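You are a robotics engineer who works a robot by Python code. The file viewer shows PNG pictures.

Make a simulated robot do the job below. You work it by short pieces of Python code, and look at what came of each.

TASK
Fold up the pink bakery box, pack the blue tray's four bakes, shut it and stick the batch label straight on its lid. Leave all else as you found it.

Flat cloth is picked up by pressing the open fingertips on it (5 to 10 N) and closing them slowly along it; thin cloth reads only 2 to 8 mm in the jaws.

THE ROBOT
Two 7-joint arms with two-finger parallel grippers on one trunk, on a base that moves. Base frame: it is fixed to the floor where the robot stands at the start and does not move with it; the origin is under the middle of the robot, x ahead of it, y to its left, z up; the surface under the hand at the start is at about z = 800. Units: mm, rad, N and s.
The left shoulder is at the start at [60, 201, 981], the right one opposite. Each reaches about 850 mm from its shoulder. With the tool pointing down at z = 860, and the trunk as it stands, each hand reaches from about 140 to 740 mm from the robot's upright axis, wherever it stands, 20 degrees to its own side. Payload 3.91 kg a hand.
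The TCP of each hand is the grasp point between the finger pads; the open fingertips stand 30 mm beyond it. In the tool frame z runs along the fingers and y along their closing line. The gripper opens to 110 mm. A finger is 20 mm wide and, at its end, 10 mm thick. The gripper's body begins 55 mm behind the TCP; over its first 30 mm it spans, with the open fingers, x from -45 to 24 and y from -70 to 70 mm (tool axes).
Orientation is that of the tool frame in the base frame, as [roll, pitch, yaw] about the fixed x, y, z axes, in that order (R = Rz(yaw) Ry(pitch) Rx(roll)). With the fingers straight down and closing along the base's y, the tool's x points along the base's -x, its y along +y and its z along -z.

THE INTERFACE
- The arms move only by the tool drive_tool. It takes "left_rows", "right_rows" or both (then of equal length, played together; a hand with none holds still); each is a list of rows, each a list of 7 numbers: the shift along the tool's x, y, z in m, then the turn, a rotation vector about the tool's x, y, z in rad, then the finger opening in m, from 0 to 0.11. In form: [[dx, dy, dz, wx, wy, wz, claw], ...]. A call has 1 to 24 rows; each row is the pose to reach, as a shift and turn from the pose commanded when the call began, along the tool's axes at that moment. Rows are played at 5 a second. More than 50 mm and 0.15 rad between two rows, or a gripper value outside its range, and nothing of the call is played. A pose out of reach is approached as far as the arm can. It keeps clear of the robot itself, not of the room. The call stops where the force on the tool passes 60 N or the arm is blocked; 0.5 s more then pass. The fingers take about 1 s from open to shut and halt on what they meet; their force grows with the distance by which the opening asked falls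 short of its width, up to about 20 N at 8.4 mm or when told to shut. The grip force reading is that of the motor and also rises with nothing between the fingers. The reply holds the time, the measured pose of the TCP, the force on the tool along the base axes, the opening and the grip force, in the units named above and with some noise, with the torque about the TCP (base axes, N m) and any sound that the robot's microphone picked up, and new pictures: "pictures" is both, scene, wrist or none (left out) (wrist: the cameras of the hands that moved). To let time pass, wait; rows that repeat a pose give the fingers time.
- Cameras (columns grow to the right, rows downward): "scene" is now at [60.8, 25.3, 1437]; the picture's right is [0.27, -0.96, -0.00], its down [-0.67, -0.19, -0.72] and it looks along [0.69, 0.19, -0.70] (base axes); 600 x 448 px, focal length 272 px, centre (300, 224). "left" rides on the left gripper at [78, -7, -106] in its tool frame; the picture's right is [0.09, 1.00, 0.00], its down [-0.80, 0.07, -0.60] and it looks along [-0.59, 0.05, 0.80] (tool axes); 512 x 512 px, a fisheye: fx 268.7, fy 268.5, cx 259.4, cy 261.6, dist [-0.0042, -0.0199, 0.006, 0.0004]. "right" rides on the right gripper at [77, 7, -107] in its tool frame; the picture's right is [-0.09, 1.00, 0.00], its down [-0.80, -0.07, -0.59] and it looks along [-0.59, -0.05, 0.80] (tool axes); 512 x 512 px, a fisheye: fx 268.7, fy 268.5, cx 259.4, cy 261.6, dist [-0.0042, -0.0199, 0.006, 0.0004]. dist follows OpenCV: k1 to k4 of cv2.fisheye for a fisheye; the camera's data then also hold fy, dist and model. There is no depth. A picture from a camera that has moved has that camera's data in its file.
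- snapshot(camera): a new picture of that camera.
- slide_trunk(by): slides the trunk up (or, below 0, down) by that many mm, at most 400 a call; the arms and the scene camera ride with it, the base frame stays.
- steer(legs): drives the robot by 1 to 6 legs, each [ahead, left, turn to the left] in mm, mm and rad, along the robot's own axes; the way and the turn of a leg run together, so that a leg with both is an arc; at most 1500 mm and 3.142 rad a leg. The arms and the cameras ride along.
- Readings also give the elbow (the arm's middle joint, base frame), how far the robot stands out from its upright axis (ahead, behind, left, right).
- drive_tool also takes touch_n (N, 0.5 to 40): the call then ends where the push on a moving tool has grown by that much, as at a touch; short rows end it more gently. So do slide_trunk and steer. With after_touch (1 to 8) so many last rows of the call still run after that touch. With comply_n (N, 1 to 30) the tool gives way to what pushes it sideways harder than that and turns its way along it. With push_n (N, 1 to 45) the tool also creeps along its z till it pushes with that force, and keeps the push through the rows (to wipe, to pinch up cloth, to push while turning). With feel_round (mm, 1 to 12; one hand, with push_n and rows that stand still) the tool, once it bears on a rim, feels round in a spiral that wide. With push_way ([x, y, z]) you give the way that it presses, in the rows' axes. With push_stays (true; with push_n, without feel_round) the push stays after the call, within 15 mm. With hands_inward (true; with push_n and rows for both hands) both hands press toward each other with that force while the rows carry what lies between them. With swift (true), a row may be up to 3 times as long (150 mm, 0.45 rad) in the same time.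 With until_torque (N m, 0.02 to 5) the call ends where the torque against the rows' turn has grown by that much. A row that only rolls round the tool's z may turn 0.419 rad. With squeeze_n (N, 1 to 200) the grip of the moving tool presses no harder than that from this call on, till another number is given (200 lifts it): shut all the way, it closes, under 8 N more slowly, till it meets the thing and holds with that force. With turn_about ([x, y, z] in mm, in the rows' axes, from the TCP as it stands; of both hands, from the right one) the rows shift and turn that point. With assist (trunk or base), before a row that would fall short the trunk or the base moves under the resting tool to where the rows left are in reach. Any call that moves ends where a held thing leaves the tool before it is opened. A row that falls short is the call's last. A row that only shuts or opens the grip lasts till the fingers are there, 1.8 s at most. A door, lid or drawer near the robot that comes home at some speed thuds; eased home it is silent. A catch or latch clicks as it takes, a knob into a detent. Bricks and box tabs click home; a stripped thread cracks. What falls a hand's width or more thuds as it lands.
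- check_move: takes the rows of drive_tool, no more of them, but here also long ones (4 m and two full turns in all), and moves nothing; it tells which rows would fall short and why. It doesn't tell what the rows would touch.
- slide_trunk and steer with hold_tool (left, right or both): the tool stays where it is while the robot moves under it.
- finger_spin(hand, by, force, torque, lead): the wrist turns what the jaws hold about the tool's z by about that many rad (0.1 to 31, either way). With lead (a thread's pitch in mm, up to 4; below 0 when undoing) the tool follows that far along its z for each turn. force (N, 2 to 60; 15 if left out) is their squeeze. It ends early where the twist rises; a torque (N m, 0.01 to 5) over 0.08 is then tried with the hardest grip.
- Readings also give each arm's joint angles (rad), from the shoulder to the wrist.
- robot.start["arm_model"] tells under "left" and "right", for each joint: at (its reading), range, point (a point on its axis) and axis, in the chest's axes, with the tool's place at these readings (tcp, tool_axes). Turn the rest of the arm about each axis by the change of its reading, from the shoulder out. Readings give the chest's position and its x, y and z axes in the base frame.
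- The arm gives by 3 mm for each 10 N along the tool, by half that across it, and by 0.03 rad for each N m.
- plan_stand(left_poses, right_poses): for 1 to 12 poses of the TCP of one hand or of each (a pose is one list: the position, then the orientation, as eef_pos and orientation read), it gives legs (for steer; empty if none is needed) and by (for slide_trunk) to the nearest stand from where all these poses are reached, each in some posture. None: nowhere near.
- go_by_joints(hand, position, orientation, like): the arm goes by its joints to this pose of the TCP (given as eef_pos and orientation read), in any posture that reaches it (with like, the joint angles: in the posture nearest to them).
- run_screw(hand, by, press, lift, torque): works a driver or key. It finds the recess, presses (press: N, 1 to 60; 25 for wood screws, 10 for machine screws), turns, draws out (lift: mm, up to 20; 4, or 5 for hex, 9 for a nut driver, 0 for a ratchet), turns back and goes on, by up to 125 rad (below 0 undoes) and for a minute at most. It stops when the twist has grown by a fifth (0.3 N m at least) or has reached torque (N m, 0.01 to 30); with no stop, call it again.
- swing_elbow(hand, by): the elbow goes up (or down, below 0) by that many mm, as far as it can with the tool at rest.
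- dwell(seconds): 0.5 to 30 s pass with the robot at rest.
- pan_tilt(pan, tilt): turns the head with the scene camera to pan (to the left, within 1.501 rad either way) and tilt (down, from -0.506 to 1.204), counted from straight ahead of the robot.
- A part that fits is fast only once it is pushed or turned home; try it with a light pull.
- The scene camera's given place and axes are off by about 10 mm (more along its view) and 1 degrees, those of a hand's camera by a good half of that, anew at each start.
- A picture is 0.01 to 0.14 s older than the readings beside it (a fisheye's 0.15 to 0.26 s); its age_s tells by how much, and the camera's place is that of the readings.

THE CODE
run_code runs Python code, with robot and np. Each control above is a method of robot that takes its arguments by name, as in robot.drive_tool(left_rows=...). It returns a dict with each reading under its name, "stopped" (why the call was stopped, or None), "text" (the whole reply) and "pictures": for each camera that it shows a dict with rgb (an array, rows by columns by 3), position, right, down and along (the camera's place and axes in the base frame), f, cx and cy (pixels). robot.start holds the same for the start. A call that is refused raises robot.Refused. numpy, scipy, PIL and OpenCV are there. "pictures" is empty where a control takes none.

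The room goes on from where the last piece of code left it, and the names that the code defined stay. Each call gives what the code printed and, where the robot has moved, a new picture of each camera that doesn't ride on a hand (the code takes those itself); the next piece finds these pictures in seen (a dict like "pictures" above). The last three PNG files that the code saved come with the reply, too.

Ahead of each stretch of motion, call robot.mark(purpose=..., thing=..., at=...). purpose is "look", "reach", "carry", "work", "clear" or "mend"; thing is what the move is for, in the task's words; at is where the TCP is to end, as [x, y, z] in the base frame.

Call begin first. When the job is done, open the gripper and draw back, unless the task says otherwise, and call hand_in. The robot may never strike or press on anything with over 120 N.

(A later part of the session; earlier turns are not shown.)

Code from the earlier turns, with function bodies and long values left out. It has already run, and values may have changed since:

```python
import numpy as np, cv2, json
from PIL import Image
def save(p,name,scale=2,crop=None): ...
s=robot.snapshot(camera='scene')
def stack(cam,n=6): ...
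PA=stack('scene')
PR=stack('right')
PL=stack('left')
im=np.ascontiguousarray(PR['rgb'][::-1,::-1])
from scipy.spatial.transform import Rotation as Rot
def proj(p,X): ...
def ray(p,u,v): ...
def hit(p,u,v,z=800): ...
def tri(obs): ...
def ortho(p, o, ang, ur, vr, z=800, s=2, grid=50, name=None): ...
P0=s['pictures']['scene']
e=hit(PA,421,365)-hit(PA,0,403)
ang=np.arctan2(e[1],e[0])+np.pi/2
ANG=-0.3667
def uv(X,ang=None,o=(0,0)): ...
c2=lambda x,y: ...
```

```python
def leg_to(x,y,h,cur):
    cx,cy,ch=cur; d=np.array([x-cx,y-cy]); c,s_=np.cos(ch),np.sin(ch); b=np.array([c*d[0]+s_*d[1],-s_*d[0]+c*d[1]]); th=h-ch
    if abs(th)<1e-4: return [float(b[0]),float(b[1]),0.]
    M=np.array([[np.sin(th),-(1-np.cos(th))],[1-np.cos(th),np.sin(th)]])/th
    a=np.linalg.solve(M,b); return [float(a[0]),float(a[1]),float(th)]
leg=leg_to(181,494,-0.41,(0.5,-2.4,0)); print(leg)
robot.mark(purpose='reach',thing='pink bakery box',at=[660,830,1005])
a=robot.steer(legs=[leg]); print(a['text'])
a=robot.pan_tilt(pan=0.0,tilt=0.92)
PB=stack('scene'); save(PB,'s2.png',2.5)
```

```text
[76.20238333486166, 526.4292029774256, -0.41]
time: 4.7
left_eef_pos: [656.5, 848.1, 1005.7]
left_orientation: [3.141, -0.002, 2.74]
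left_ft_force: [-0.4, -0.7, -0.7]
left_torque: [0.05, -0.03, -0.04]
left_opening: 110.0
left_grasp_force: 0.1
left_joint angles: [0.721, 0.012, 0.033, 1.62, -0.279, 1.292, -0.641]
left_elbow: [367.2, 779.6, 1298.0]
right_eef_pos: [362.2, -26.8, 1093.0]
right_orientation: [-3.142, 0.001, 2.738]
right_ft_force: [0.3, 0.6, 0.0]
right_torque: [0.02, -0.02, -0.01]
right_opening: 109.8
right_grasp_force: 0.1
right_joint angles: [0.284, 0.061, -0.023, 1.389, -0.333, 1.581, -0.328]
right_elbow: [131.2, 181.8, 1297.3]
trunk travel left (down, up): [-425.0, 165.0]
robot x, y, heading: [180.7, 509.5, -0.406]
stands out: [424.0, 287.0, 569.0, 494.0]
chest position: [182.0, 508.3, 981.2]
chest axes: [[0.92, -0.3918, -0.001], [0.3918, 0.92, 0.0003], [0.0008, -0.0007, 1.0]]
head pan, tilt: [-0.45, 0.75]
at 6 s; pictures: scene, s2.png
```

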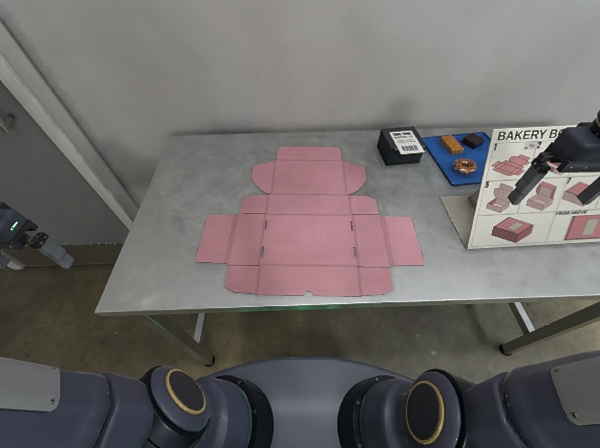

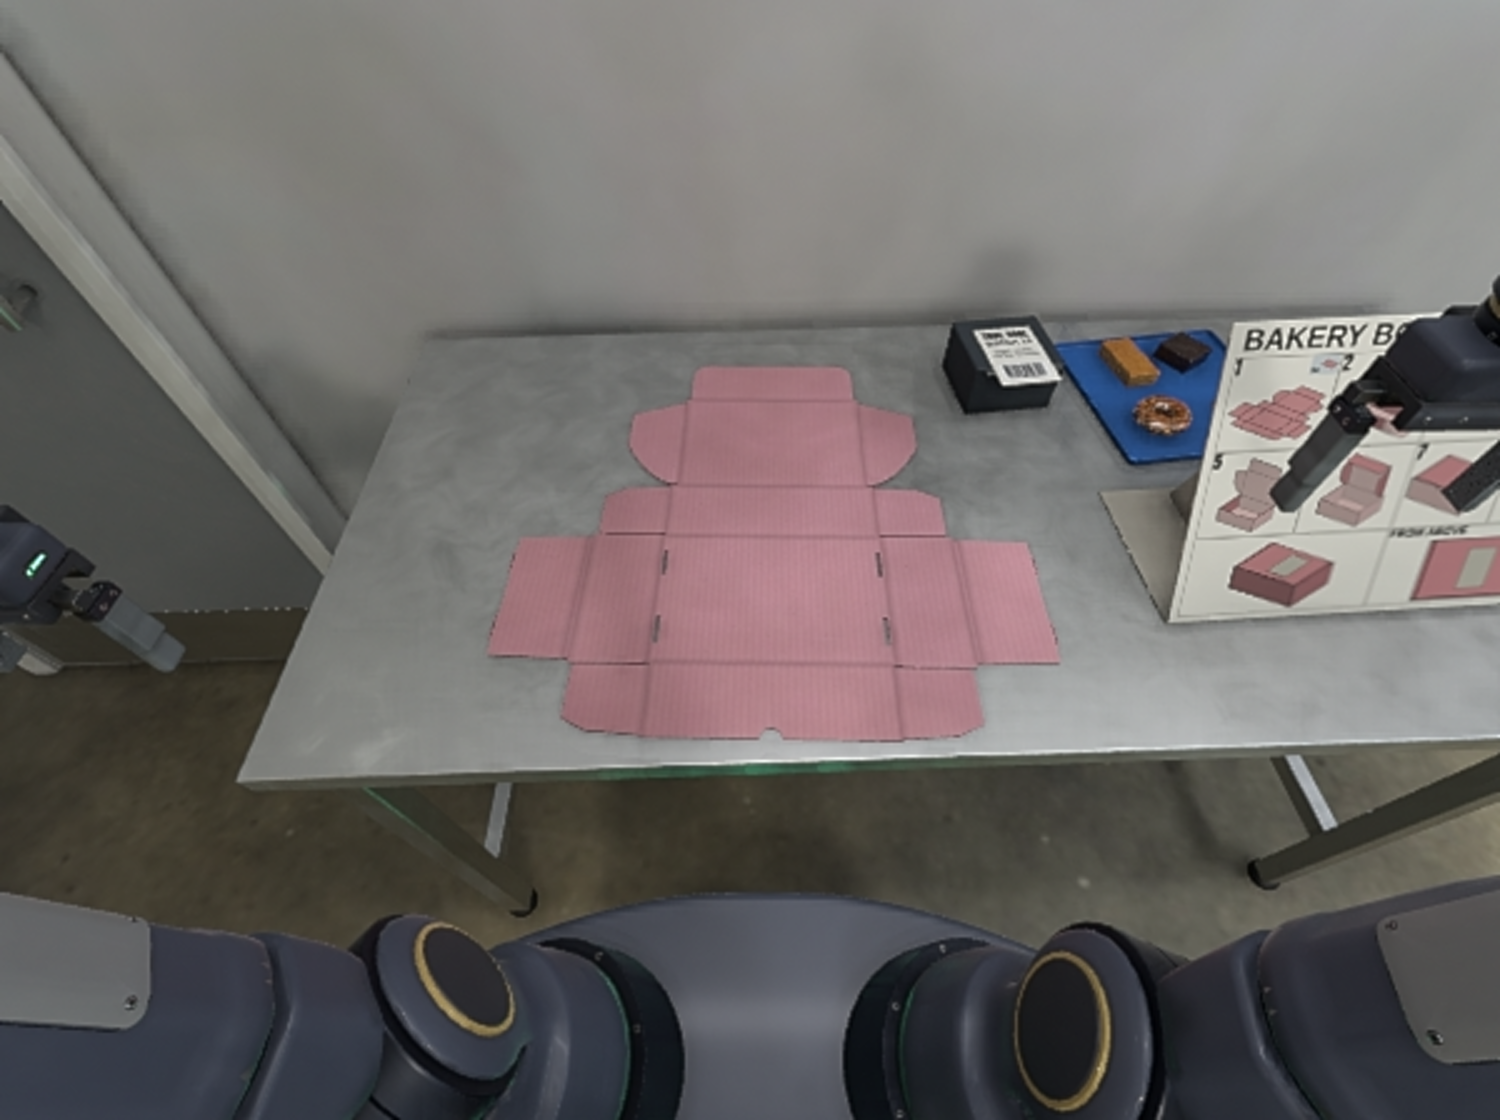

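```python
c=np.array([hit(PB,u/2.5,v/2.5) for u,v in[(650,663),(894,664),(879,535),(667,535)]])
print(c, c.mean(0))
e=(c[1]-c[0])+(c[2]-c[3]); BA=np.arctan2(e[1],e[0])+np.pi/2; BO=c.mean(0)[:2]; print(BA,BO)
ortho(PB,BO,BA,(-330,330),(-200,430),s=2,name='o0.png')
ortho(PB,BO,BA,(100,330),(-190,190),s=4,grid=20,name='o1.png')
save(PB,'c4.png',8,(365,115,510,200))
```

```text
[[585.69512948 449.13120244 800.        ]
 [485.83540167 217.92378661 800.        ]
 [642.33878984 146.56258525 800.        ]
 [740.84680352 377.58029399 800.        ]] [613.67903113 297.79946707 800.        ]
-0.4053874729443021 [613.67903113 297.79946707]
at 6 s; pictures: o0.png, o1.png, c4.png
```

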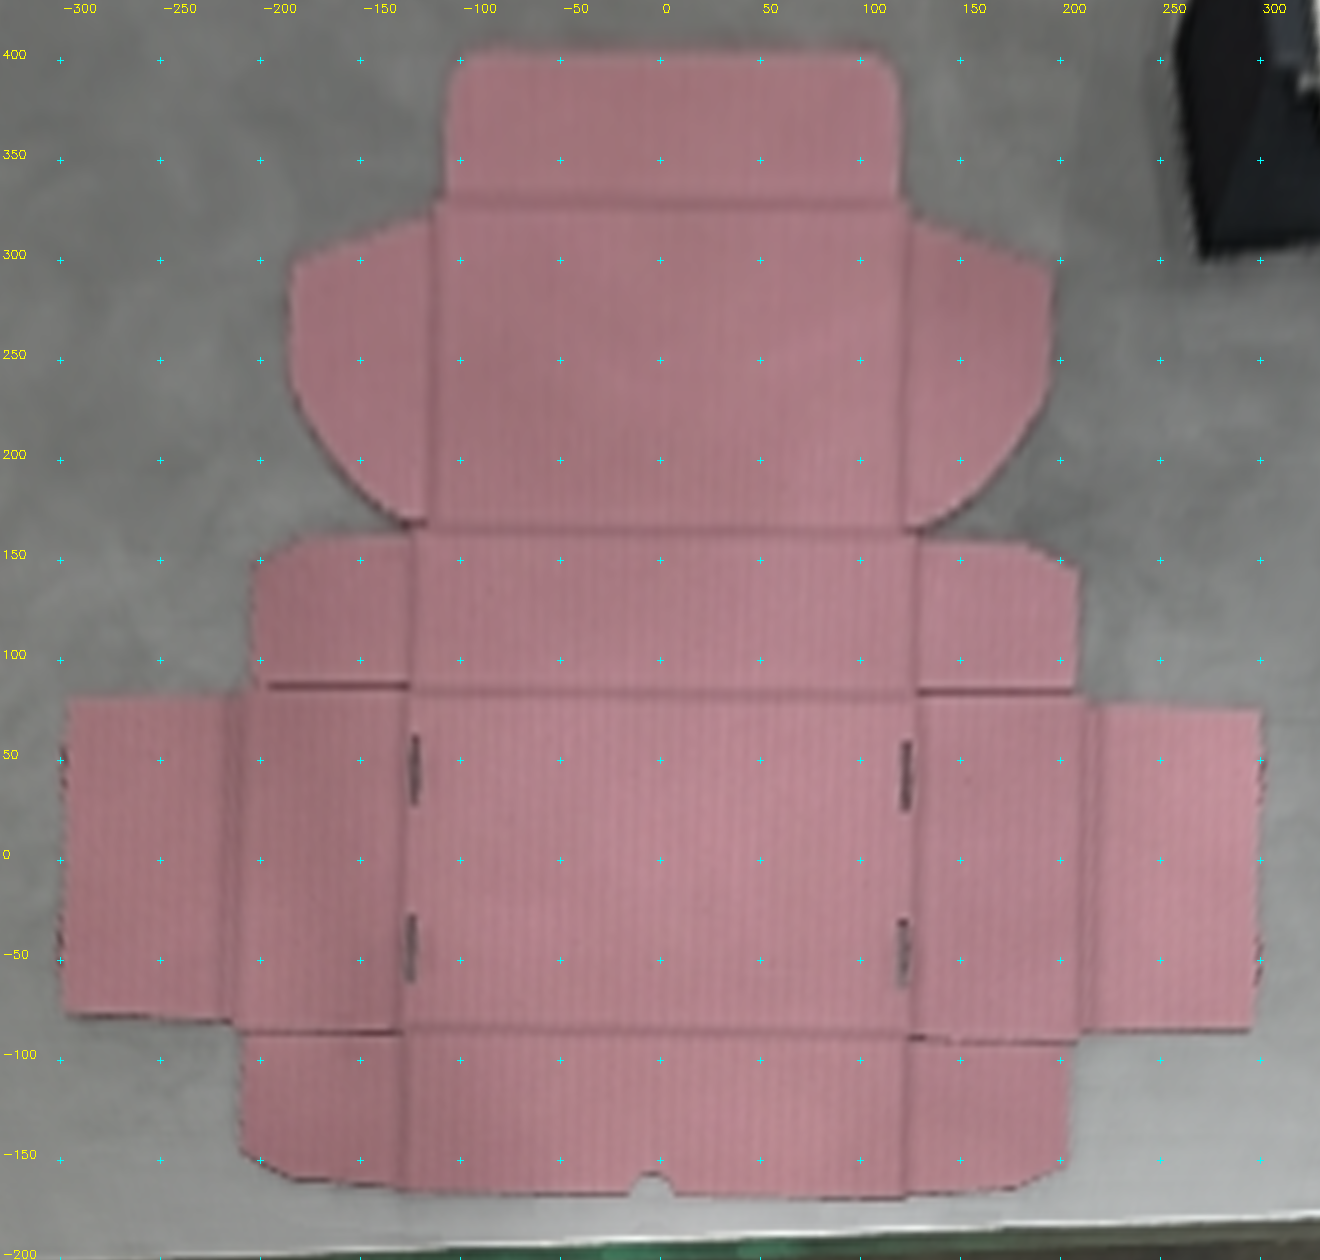

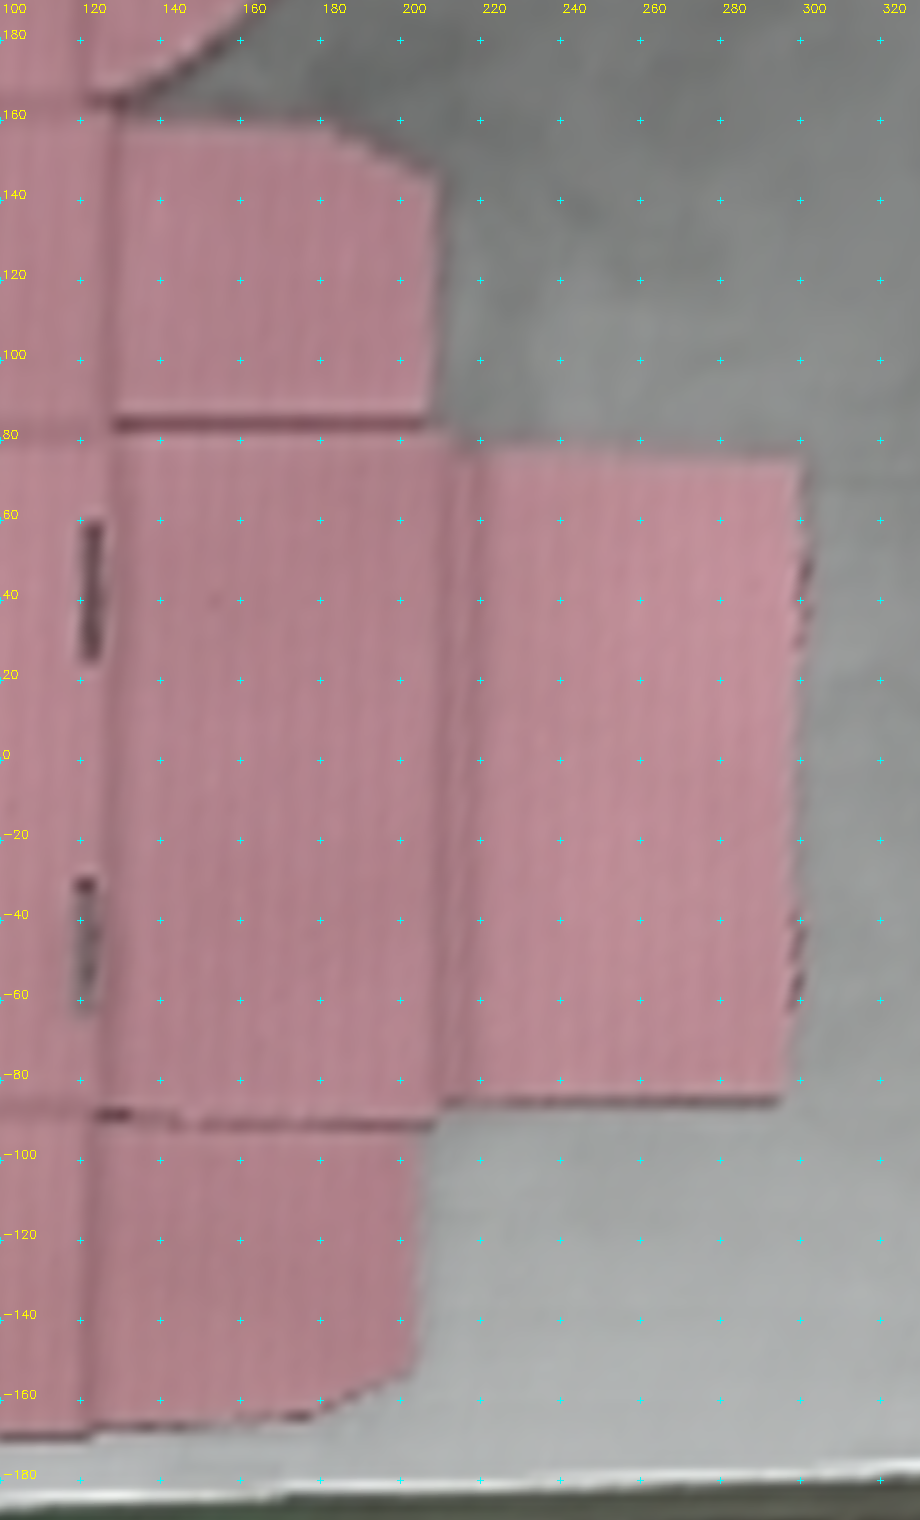

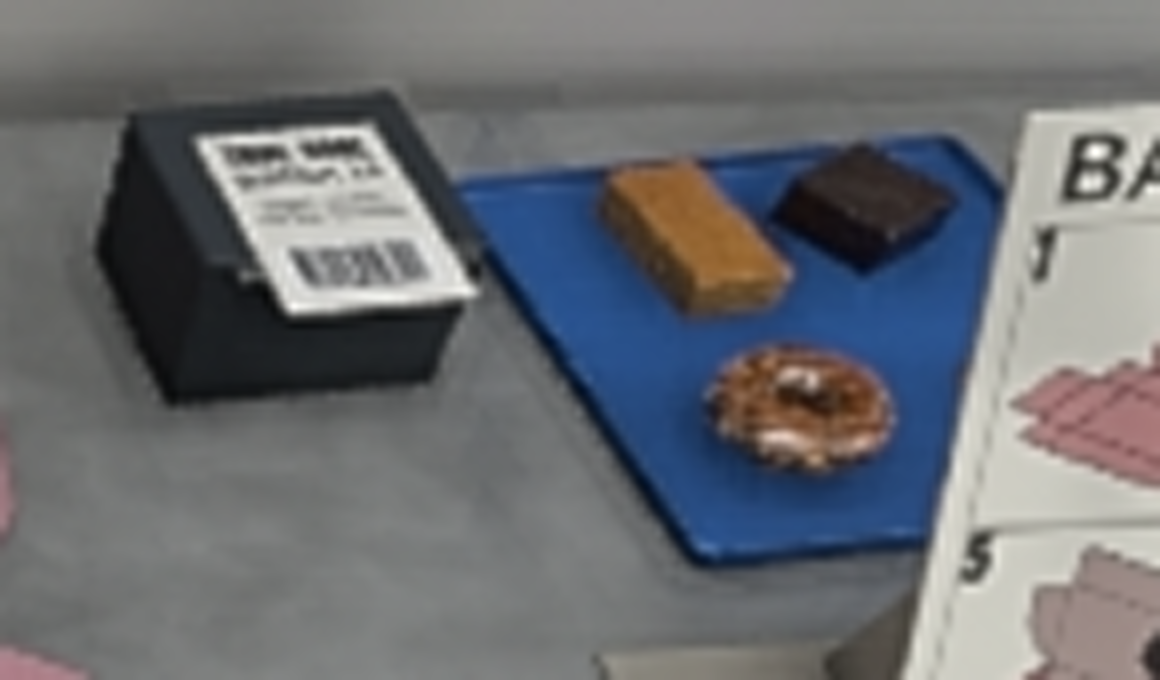

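```python
import time
from scipy.spatial.transform import Slerp, RotationSpline
from scipy.interpolate import PchipInterpolator, CubicSpline
BA=-0.4054-0.012; BO=np.array([613.7,297.8])
def RB(): return np.array([[np.sin(BA),np.cos(BA),0],[-np.cos(BA),np.sin(BA),0],[0,0,1]])
ZT=800.
def W(p): return np.array([BO[0],BO[1],ZT])+np.asarray(p,float)@RB().T
def B(p): return (np.asarray(p,float)-np.array([BO[0],BO[1],ZT]))@RB()
D=np.pi/180
def rx(a): return Rot.from_rotvec([a*D,0,0]).as_matrix()
def ry(a): return Rot.from_rotvec([0,a*D,0]).as_matrix()
def rz(a): return Rot.from_rotvec([0,0,a*D]).as_matrix()
R0=np.array([[0,-1,0],[-1,0,0],[0,0,-1.]])   # default tool in box frame
ST={}
def upd(a):
    for k,v in a.items():
        if k not in('pictures','text'): ST[k]=v
    return a
upd(a)
def cur(h): return B(ST[h+'_eef_pos']), RB().T@Rot.from_euler('xyz',ST[h+'_orientation']).as_matrix(), ST[h+'_opening']
def frc(h): return np.array(ST[h+'_ft_force'])@RB()
def trq(h): return np.array(ST[h+'_torque'])@RB()
GR={'left':110.,'right':110.}
def cmdpose(h,loaded=False):
    p,R,o=cur(h)
    if loaded:
        f=R.T@frc(h); p=p-R@(f*np.array([.15,.15,.3])); R=Rot.from_rotvec(-0.03*trq(h)).as_matrix()@R
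    return p,R,GR[h]
def torows(h,poses,loaded=False,base=None):
    p0,R0_,_=base if base is not None else cmdpose(h,loaded)
    return [[*map(float,R0_.T@(np.asarray(p)-p0)/1000),*map(float,Rot.from_matrix(R0_.T@R).as_rotvec()),float(np.clip(o,0,110))/1000] for p,R,o in poses]
def dense(start,wps,N=400):
    P=np.array([start[0]]+[w[0] for w in wps],float); Rs=Rot.from_matrix([start[1]]+[w[1] for w in wps]); O=np.array([start[2]]+[w[2] for w in wps],float)
    da=(Rs[1:]*Rs[:-1].inv()).magnitude(); seg=np.maximum(np.maximum(np.linalg.norm(np.diff(P,axis=0),axis=1),da*333),1e-3)
    t=np.r_[0,np.cumsum(seg)]; return t,PchipInterpolator(t,P),Slerp(t,Rs),PchipInterpolator(t,O)
def prof(n,ease=True):
    w=np.ones(n)
    if ease and n>=4: w[0]=.5; w[-1]=.4; w[-2]=.8
    return np.cumsum(w)/w.sum()
def path(start,wps,step=42,n=None,ease=True):
    t,fp,fr,fo=dense(start,wps)
    def mk(n):
        s=np.minimum(prof(n,ease)*t[-1],t[-1]); return [(fp(x),fr(x).as_matrix(),float(fo(x))) for x in s]
    if n: return mk(n)
    n=max(1,int(t[-1]/step))
    while True:
        q=mk(n); qq=[start]+q
        m=max(max(np.linalg.norm(b[0]-a_[0]),333*Rot.from_matrix(b[1]@a_[1].T).magnitude()) for a_,b in zip(qq,qq[1:]))
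        if m<=step: return q
        n+=1
def show(a=None):
    if a is not None:
        known=('time','left_','right_','trunk','robot x','stands','chest','head')
        ex=[l for l in a['text'].split('\n') if not l.startswith(known)]
        print('t',a.get('time'),'stopped:',a['stopped'],ex)
    for h in('left','right'):
        p,R,o=cur(h)
        print(h,'p',p.round(1),'z',R[:,2].round(3),'y',R[:,1].round(3),'o',o,'g',ST[h+'_grasp_force'],'F',frc(h).round(1),'T',trq(h).round(2),'elb',B(ST[h+'_elbow']).round())
def plan(left=None,right=None,step=42,n=None,loaded=(),ease=True):
    hs={h:w for h,w in(('left',left),('right',right)) if w}
    st={h:cmdpose(h,h in loaded) for h in hs}
    n=n or max(len(path(st[h],w,step,ease=ease)) for h,w in hs.items())
    return {h:path(st[h],w,n=n,ease=ease) for h,w in hs.items()}
def play(ps,loaded=(),quiet=False,**kw):
    n=len(next(iter(ps.values()))); base={h:cmdpose(h,h in loaded) for h in ps}
    k=int(np.ceil(n/24)); cuts=[round(i*n/k) for i in range(k+1)]
    for i,j in zip(cuts,cuts[1:]):
        a=upd(robot.drive_tool(**{h+'_rows':torows(h,q[i:j],base=base[h]) for h,q in ps.items()},**kw))
        for h,q in ps.items(): GR[h]=q[j-1][2]; base[h]=q[j-1]
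        if a['stopped']: break
    if not quiet: show(a)
    return a
def chk(ps):
    n=len(next(iter(ps.values()))); idx=np.unique(np.linspace(0,n-1,min(n,24)).round().astype(int))
    r=robot.check_move(**{h+'_rows':torows(h,[q[i] for i in idx]) for h,q in ps.items()}); print(n,'rows;',r['text']); return r
def go(left=None,right=None,step=42,n=None,loaded=(),ease=True,**kw):
    return play(plan(left,right,step,n,loaded,ease),loaded,**kw)
def mark(purpose,thing,p): robot.mark(purpose=purpose,thing=thing,at=[float(x) for x in W(p).round()])
show()
print(B(ST['chest position']))
ps=plan(left=[((-55,45,110),R0,100)],right=[((200,-125,230),rz(50)@R0,110),((60,-120,110),rz(90)@R0,110)])
r=chk(ps); print(r.keys())
```

```text
left p [-520.8 -184.   205.5] z [-0.001 -0.002 -1.   ] y [-1.    -0.016  0.001] o 110.0 g 0.1 F [ 0.3 -1.3  0. ] T [ 0.   -0.01  0.02] elb [-341. -421.  498.]
right p [398.2 -98.3 293.2] z [-0.001 -0.001 -1.   ] y [-1.    -0.017  0.001] o 109.8 g 0.2 F [-0.3  0.4 -0.5] T [0.01 0.   0.01] elb [ 302. -394.  497.]
[ -17.73779717 -480.00059432  181.2       ]
14 rows; every row is in reach
dict_keys(['stopped', 'text', 'every row is in reach', 'pictures'])
at 6 s; pictures: scene
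```

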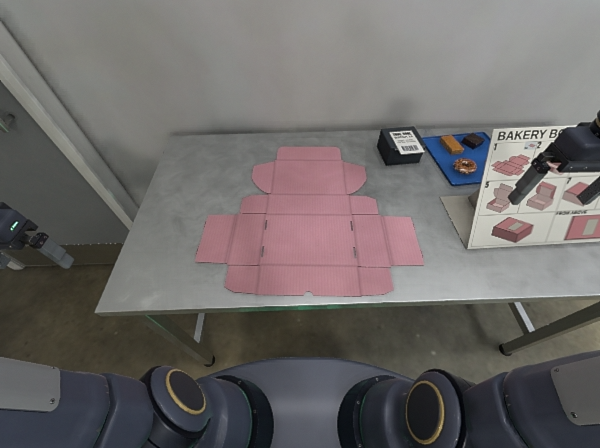

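```python
mark('reach','pink bakery box: base and front wall',(60,-120,90))
a=go(left=[((-55,45,90),R0,100)],right=[((200,-125,220),rz(50)@R0,110),((60,-120,90),rz(90)@R0,110)])
PL=stack('left',4);PR=stack('right',4);PS=stack('scene',4)
save(PL,'l.png',2);save(PR,'r.png',2);save(PS,'s.png',3,(130,100,480,340))
```

```text
t 10.5 stopped: None ["left joints allow a turn about the tool's z of: [4.014, -3.142]", "right joints allow a turn about the tool's z of: [5.061, -2.793]"]
left p [-56.6  44.   90.8] z [-0.005 -0.003 -1.   ] y [-1.     0.003  0.005] o 99.8 g 0.0 F [-0.3  0.2  0.1] T [ 0.   -0.05  0.02] elb [-256. -168.  408.]
right p [  60.5 -120.1   90.4] z [-0.001 -0.003 -1.   ] y [-0.001 -1.     0.003] o 109.8 g 0.0 F [-0.1 -0.1 -0.5] T [-0.04  0.02  0.  ] elb [ 263. -276.  477.]
at 10 s; pictures: scene, l.png, r.png, s.png
```

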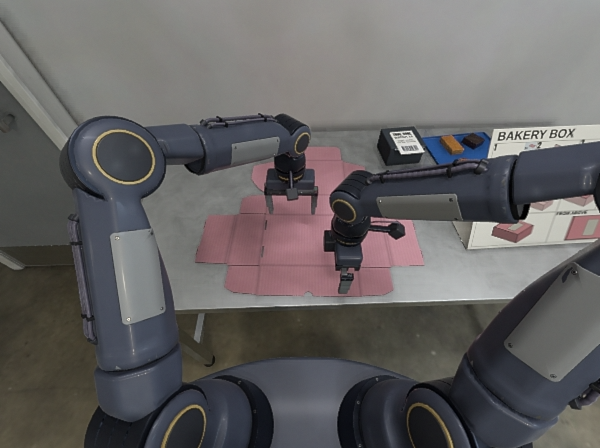

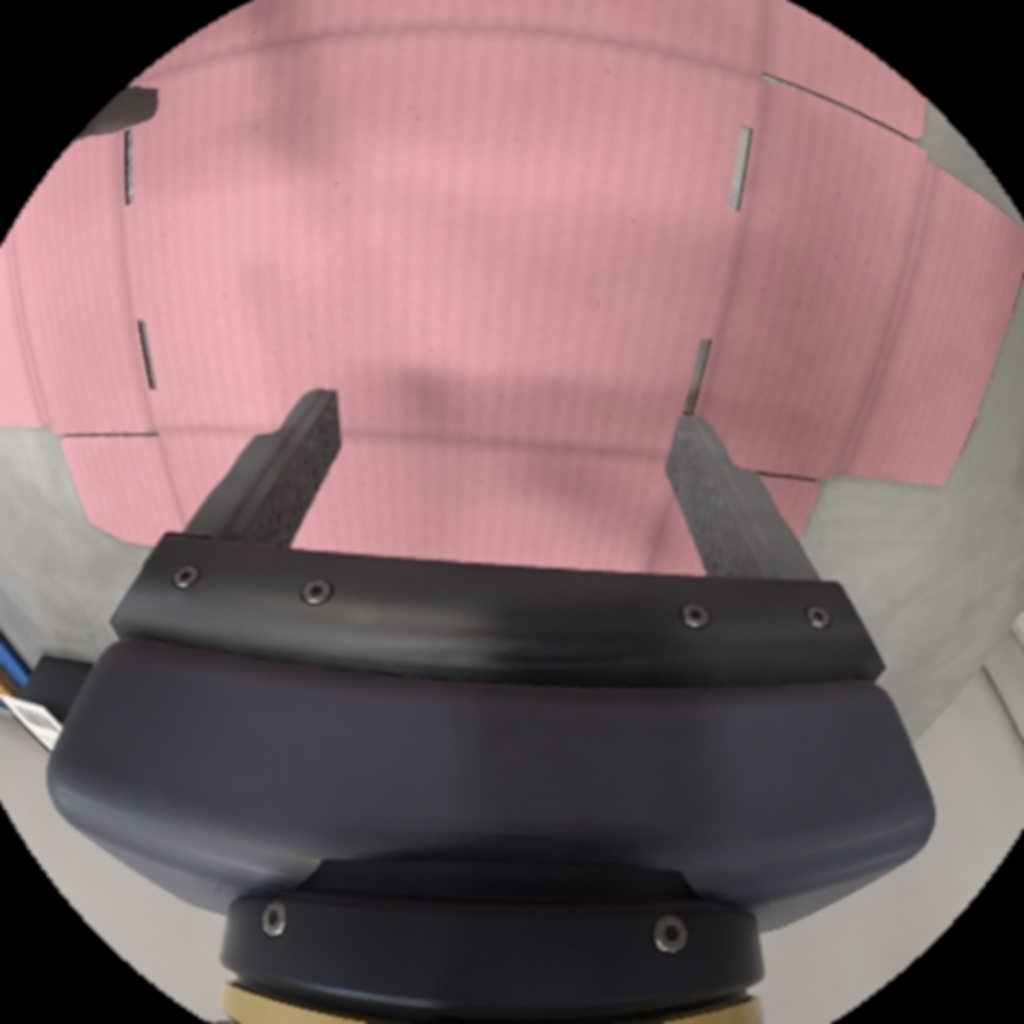

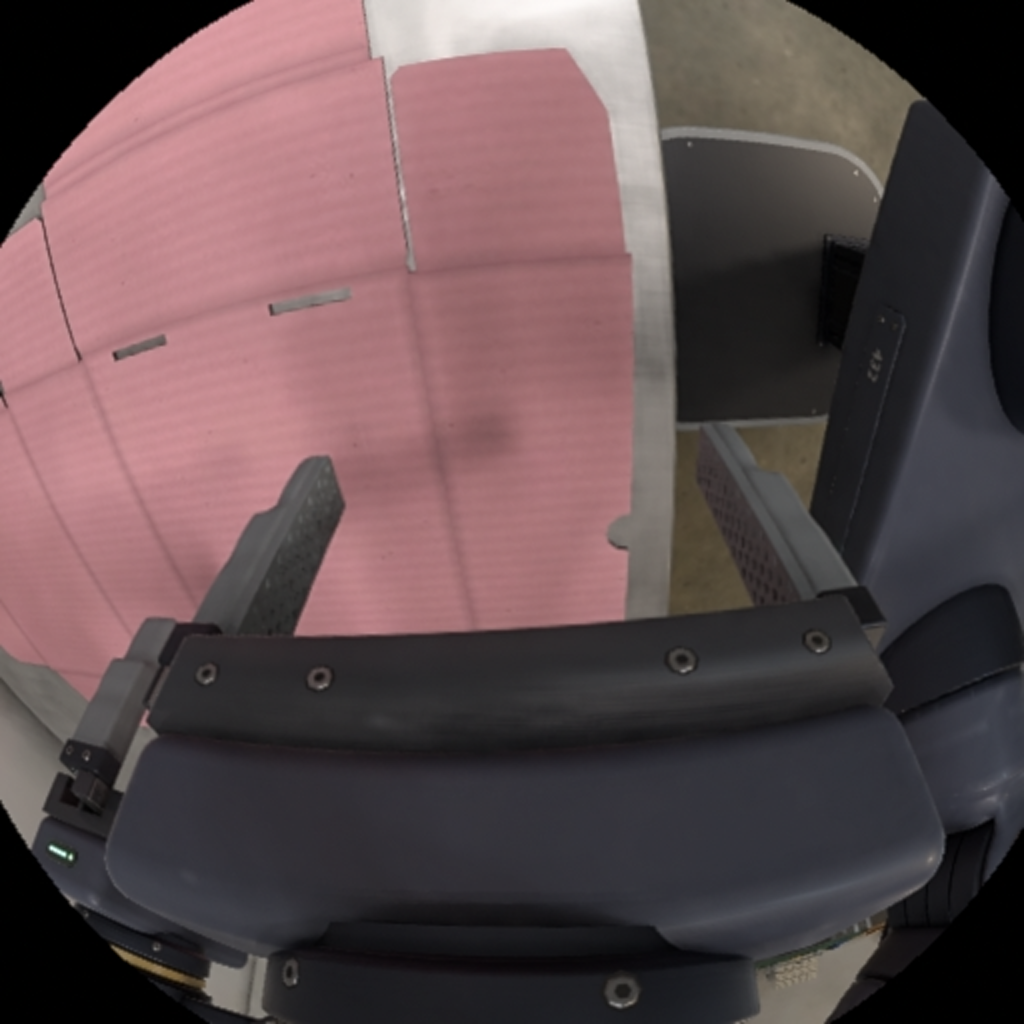

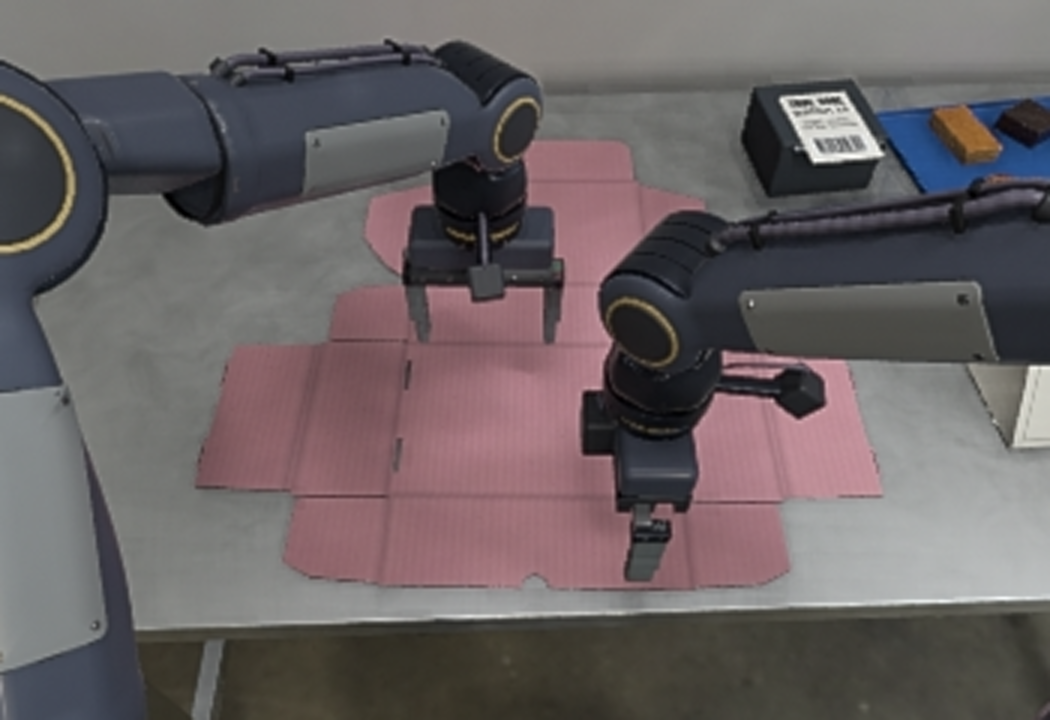

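```python
LOG=[]
def keep(tag,**ps): LOG.append((tag,ps,dict(ST)))
keep('flat',left=PL,right=PR,scene=PS)
ortho(PL,BO,BA,(-310,230),(-130,180),z=801.5,s=2.6,grid=20,name='o0.png')
ortho(PR,BO,BA,(-40,260),(-210,100),z=801.5,s=3.6,grid=20,name='o1.png')
def tipmarks(p,h,im,sc):
    t,R,o=cur(h)
    for sy in(-1,1):
        pts=[W(t+R@np.array([x,sy*(o/2+y),30])) for x,y in[(-10,0),(10,0),(10,10),(-10,10)]]
        q=(proj(p,np.array(pts))*sc).round().astype(np.int32); cv2.polylines(im,[q],True,(0,255,0),1)
    return im
ims=[]
for p,h in((PL,'left'),(PR,'right')):
    im=cv2.resize(p['rgb'],None,fx=4,fy=4,interpolation=cv2.INTER_CUBIC); tipmarks(p,h,im,4); ims.append(im[720:1280,350:1750])
Image.fromarray(np.vstack(ims)).save('t.png')
```

```text
at 10 s; pictures: o0.png, o1.png, t.png
```

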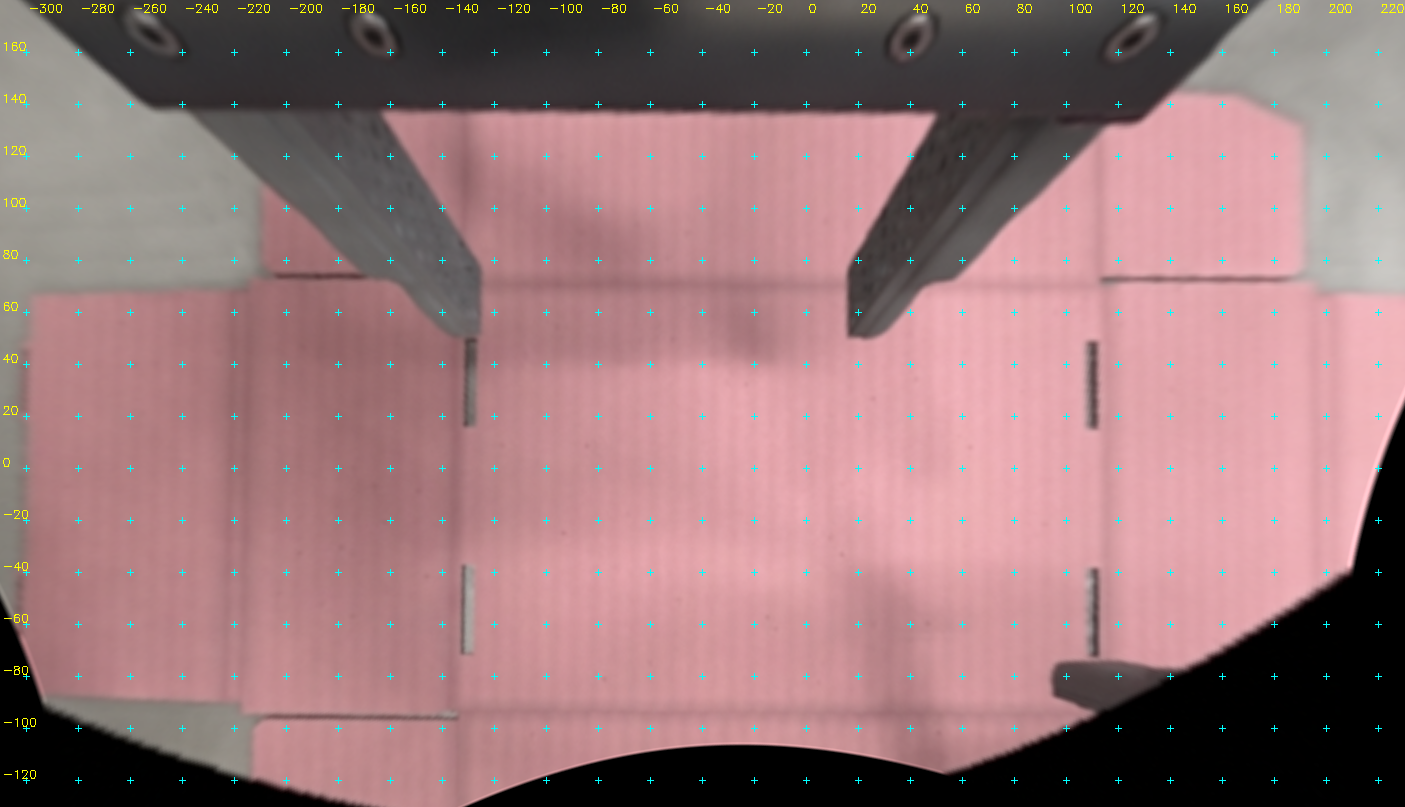

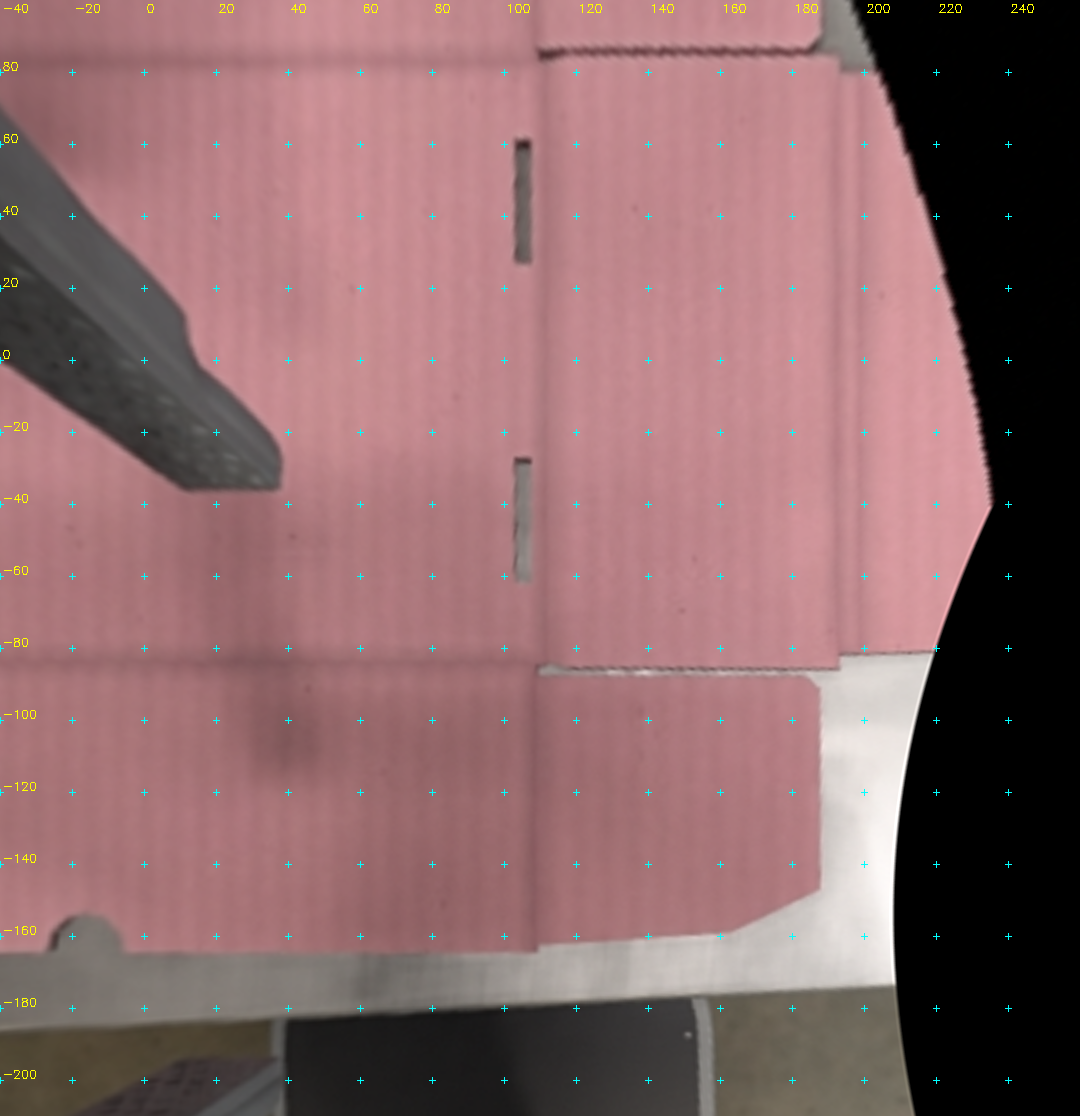

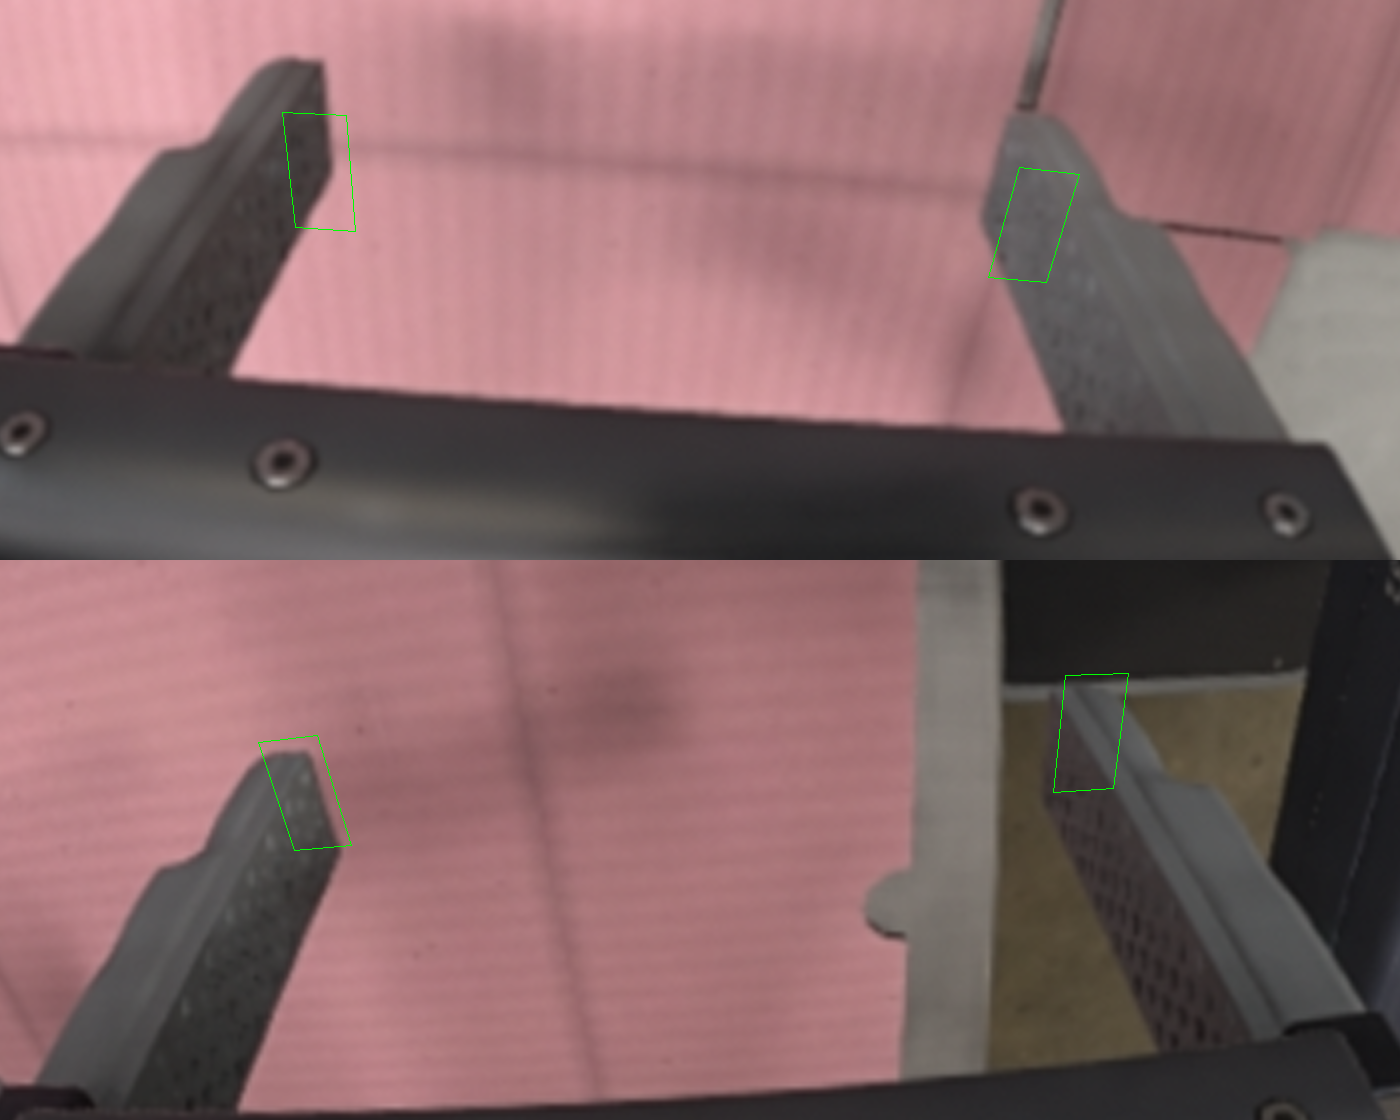

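```python
mark('reach','pink bakery box: base and front wall',(50,-116,42))
a=go(left=[((-60,45,42),R0,100)],right=[((50,-116,42),rx(2)@rz(90)@R0,110)],step=25)
def press(h,N,n=4,stays=True,**kw):
    a=upd(robot.drive_tool(**{h+'_rows':[[0,0,0,0,0,0,GR[h]/1000]]*n},push_n=N,push_stays=stays,**kw)); show(a); return a
mark('work','hold the base of the pink bakery box',(-60,45,32))
a=press('left',14)
PL=stack('left',4);PR=stack('right',4);PS=stack('scene',4); keep('hold1',left=PL,right=PR,scene=PS)
save(PL,'l.png',2.5);save(PR,'r.png',2.5)
```

```text
t 11.4 stopped: None ["left joints allow a turn about the tool's z of: [4.014, -3.142]", "right joints allow a turn about the tool's z of: [5.061, -2.793]"]
left p [-60.1  45.3  43.7] z [ 0.007 -0.003 -1.   ] y [-1.    -0.006 -0.007] o 99.8 g 0.1 F [ 1.  -0.7  0.4] T [-0.04  0.01  0.  ] elb [-255. -159.  388.]
right p [  51.3 -118.2   40.7] z [-0.002  0.031 -1.   ] y [-0.002 -1.    -0.031] o 109.8 g 0.0 F [-0.1  0.7  0.6] T [-0.    0.01  0.01] elb [ 241. -242.  465.]
t 12.4 stopped: None ["left joints allow a turn about the tool's z of: [4.014, -3.142]"]
left p [-59.   44.8  33.1] z [ 0.001  0.002 -1.   ] y [-1.    -0.007 -0.001] o 99.7 g 0.0 F [-0.5 -1.  16.4] T [-0.07  0.16 -0.01] elb [-251. -156.  385.]
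right p [  51.3 -118.2   40.5] z [-0.002  0.033 -0.999] y [-0.002 -0.999 -0.033] o 109.8 g 0.0 F [-1.  -0.5  0.6] T [ 0.01  0.02 -0.01] elb [ 245. -243.  465.]
at 12 s; pictures: scene, l.png, r.png
```

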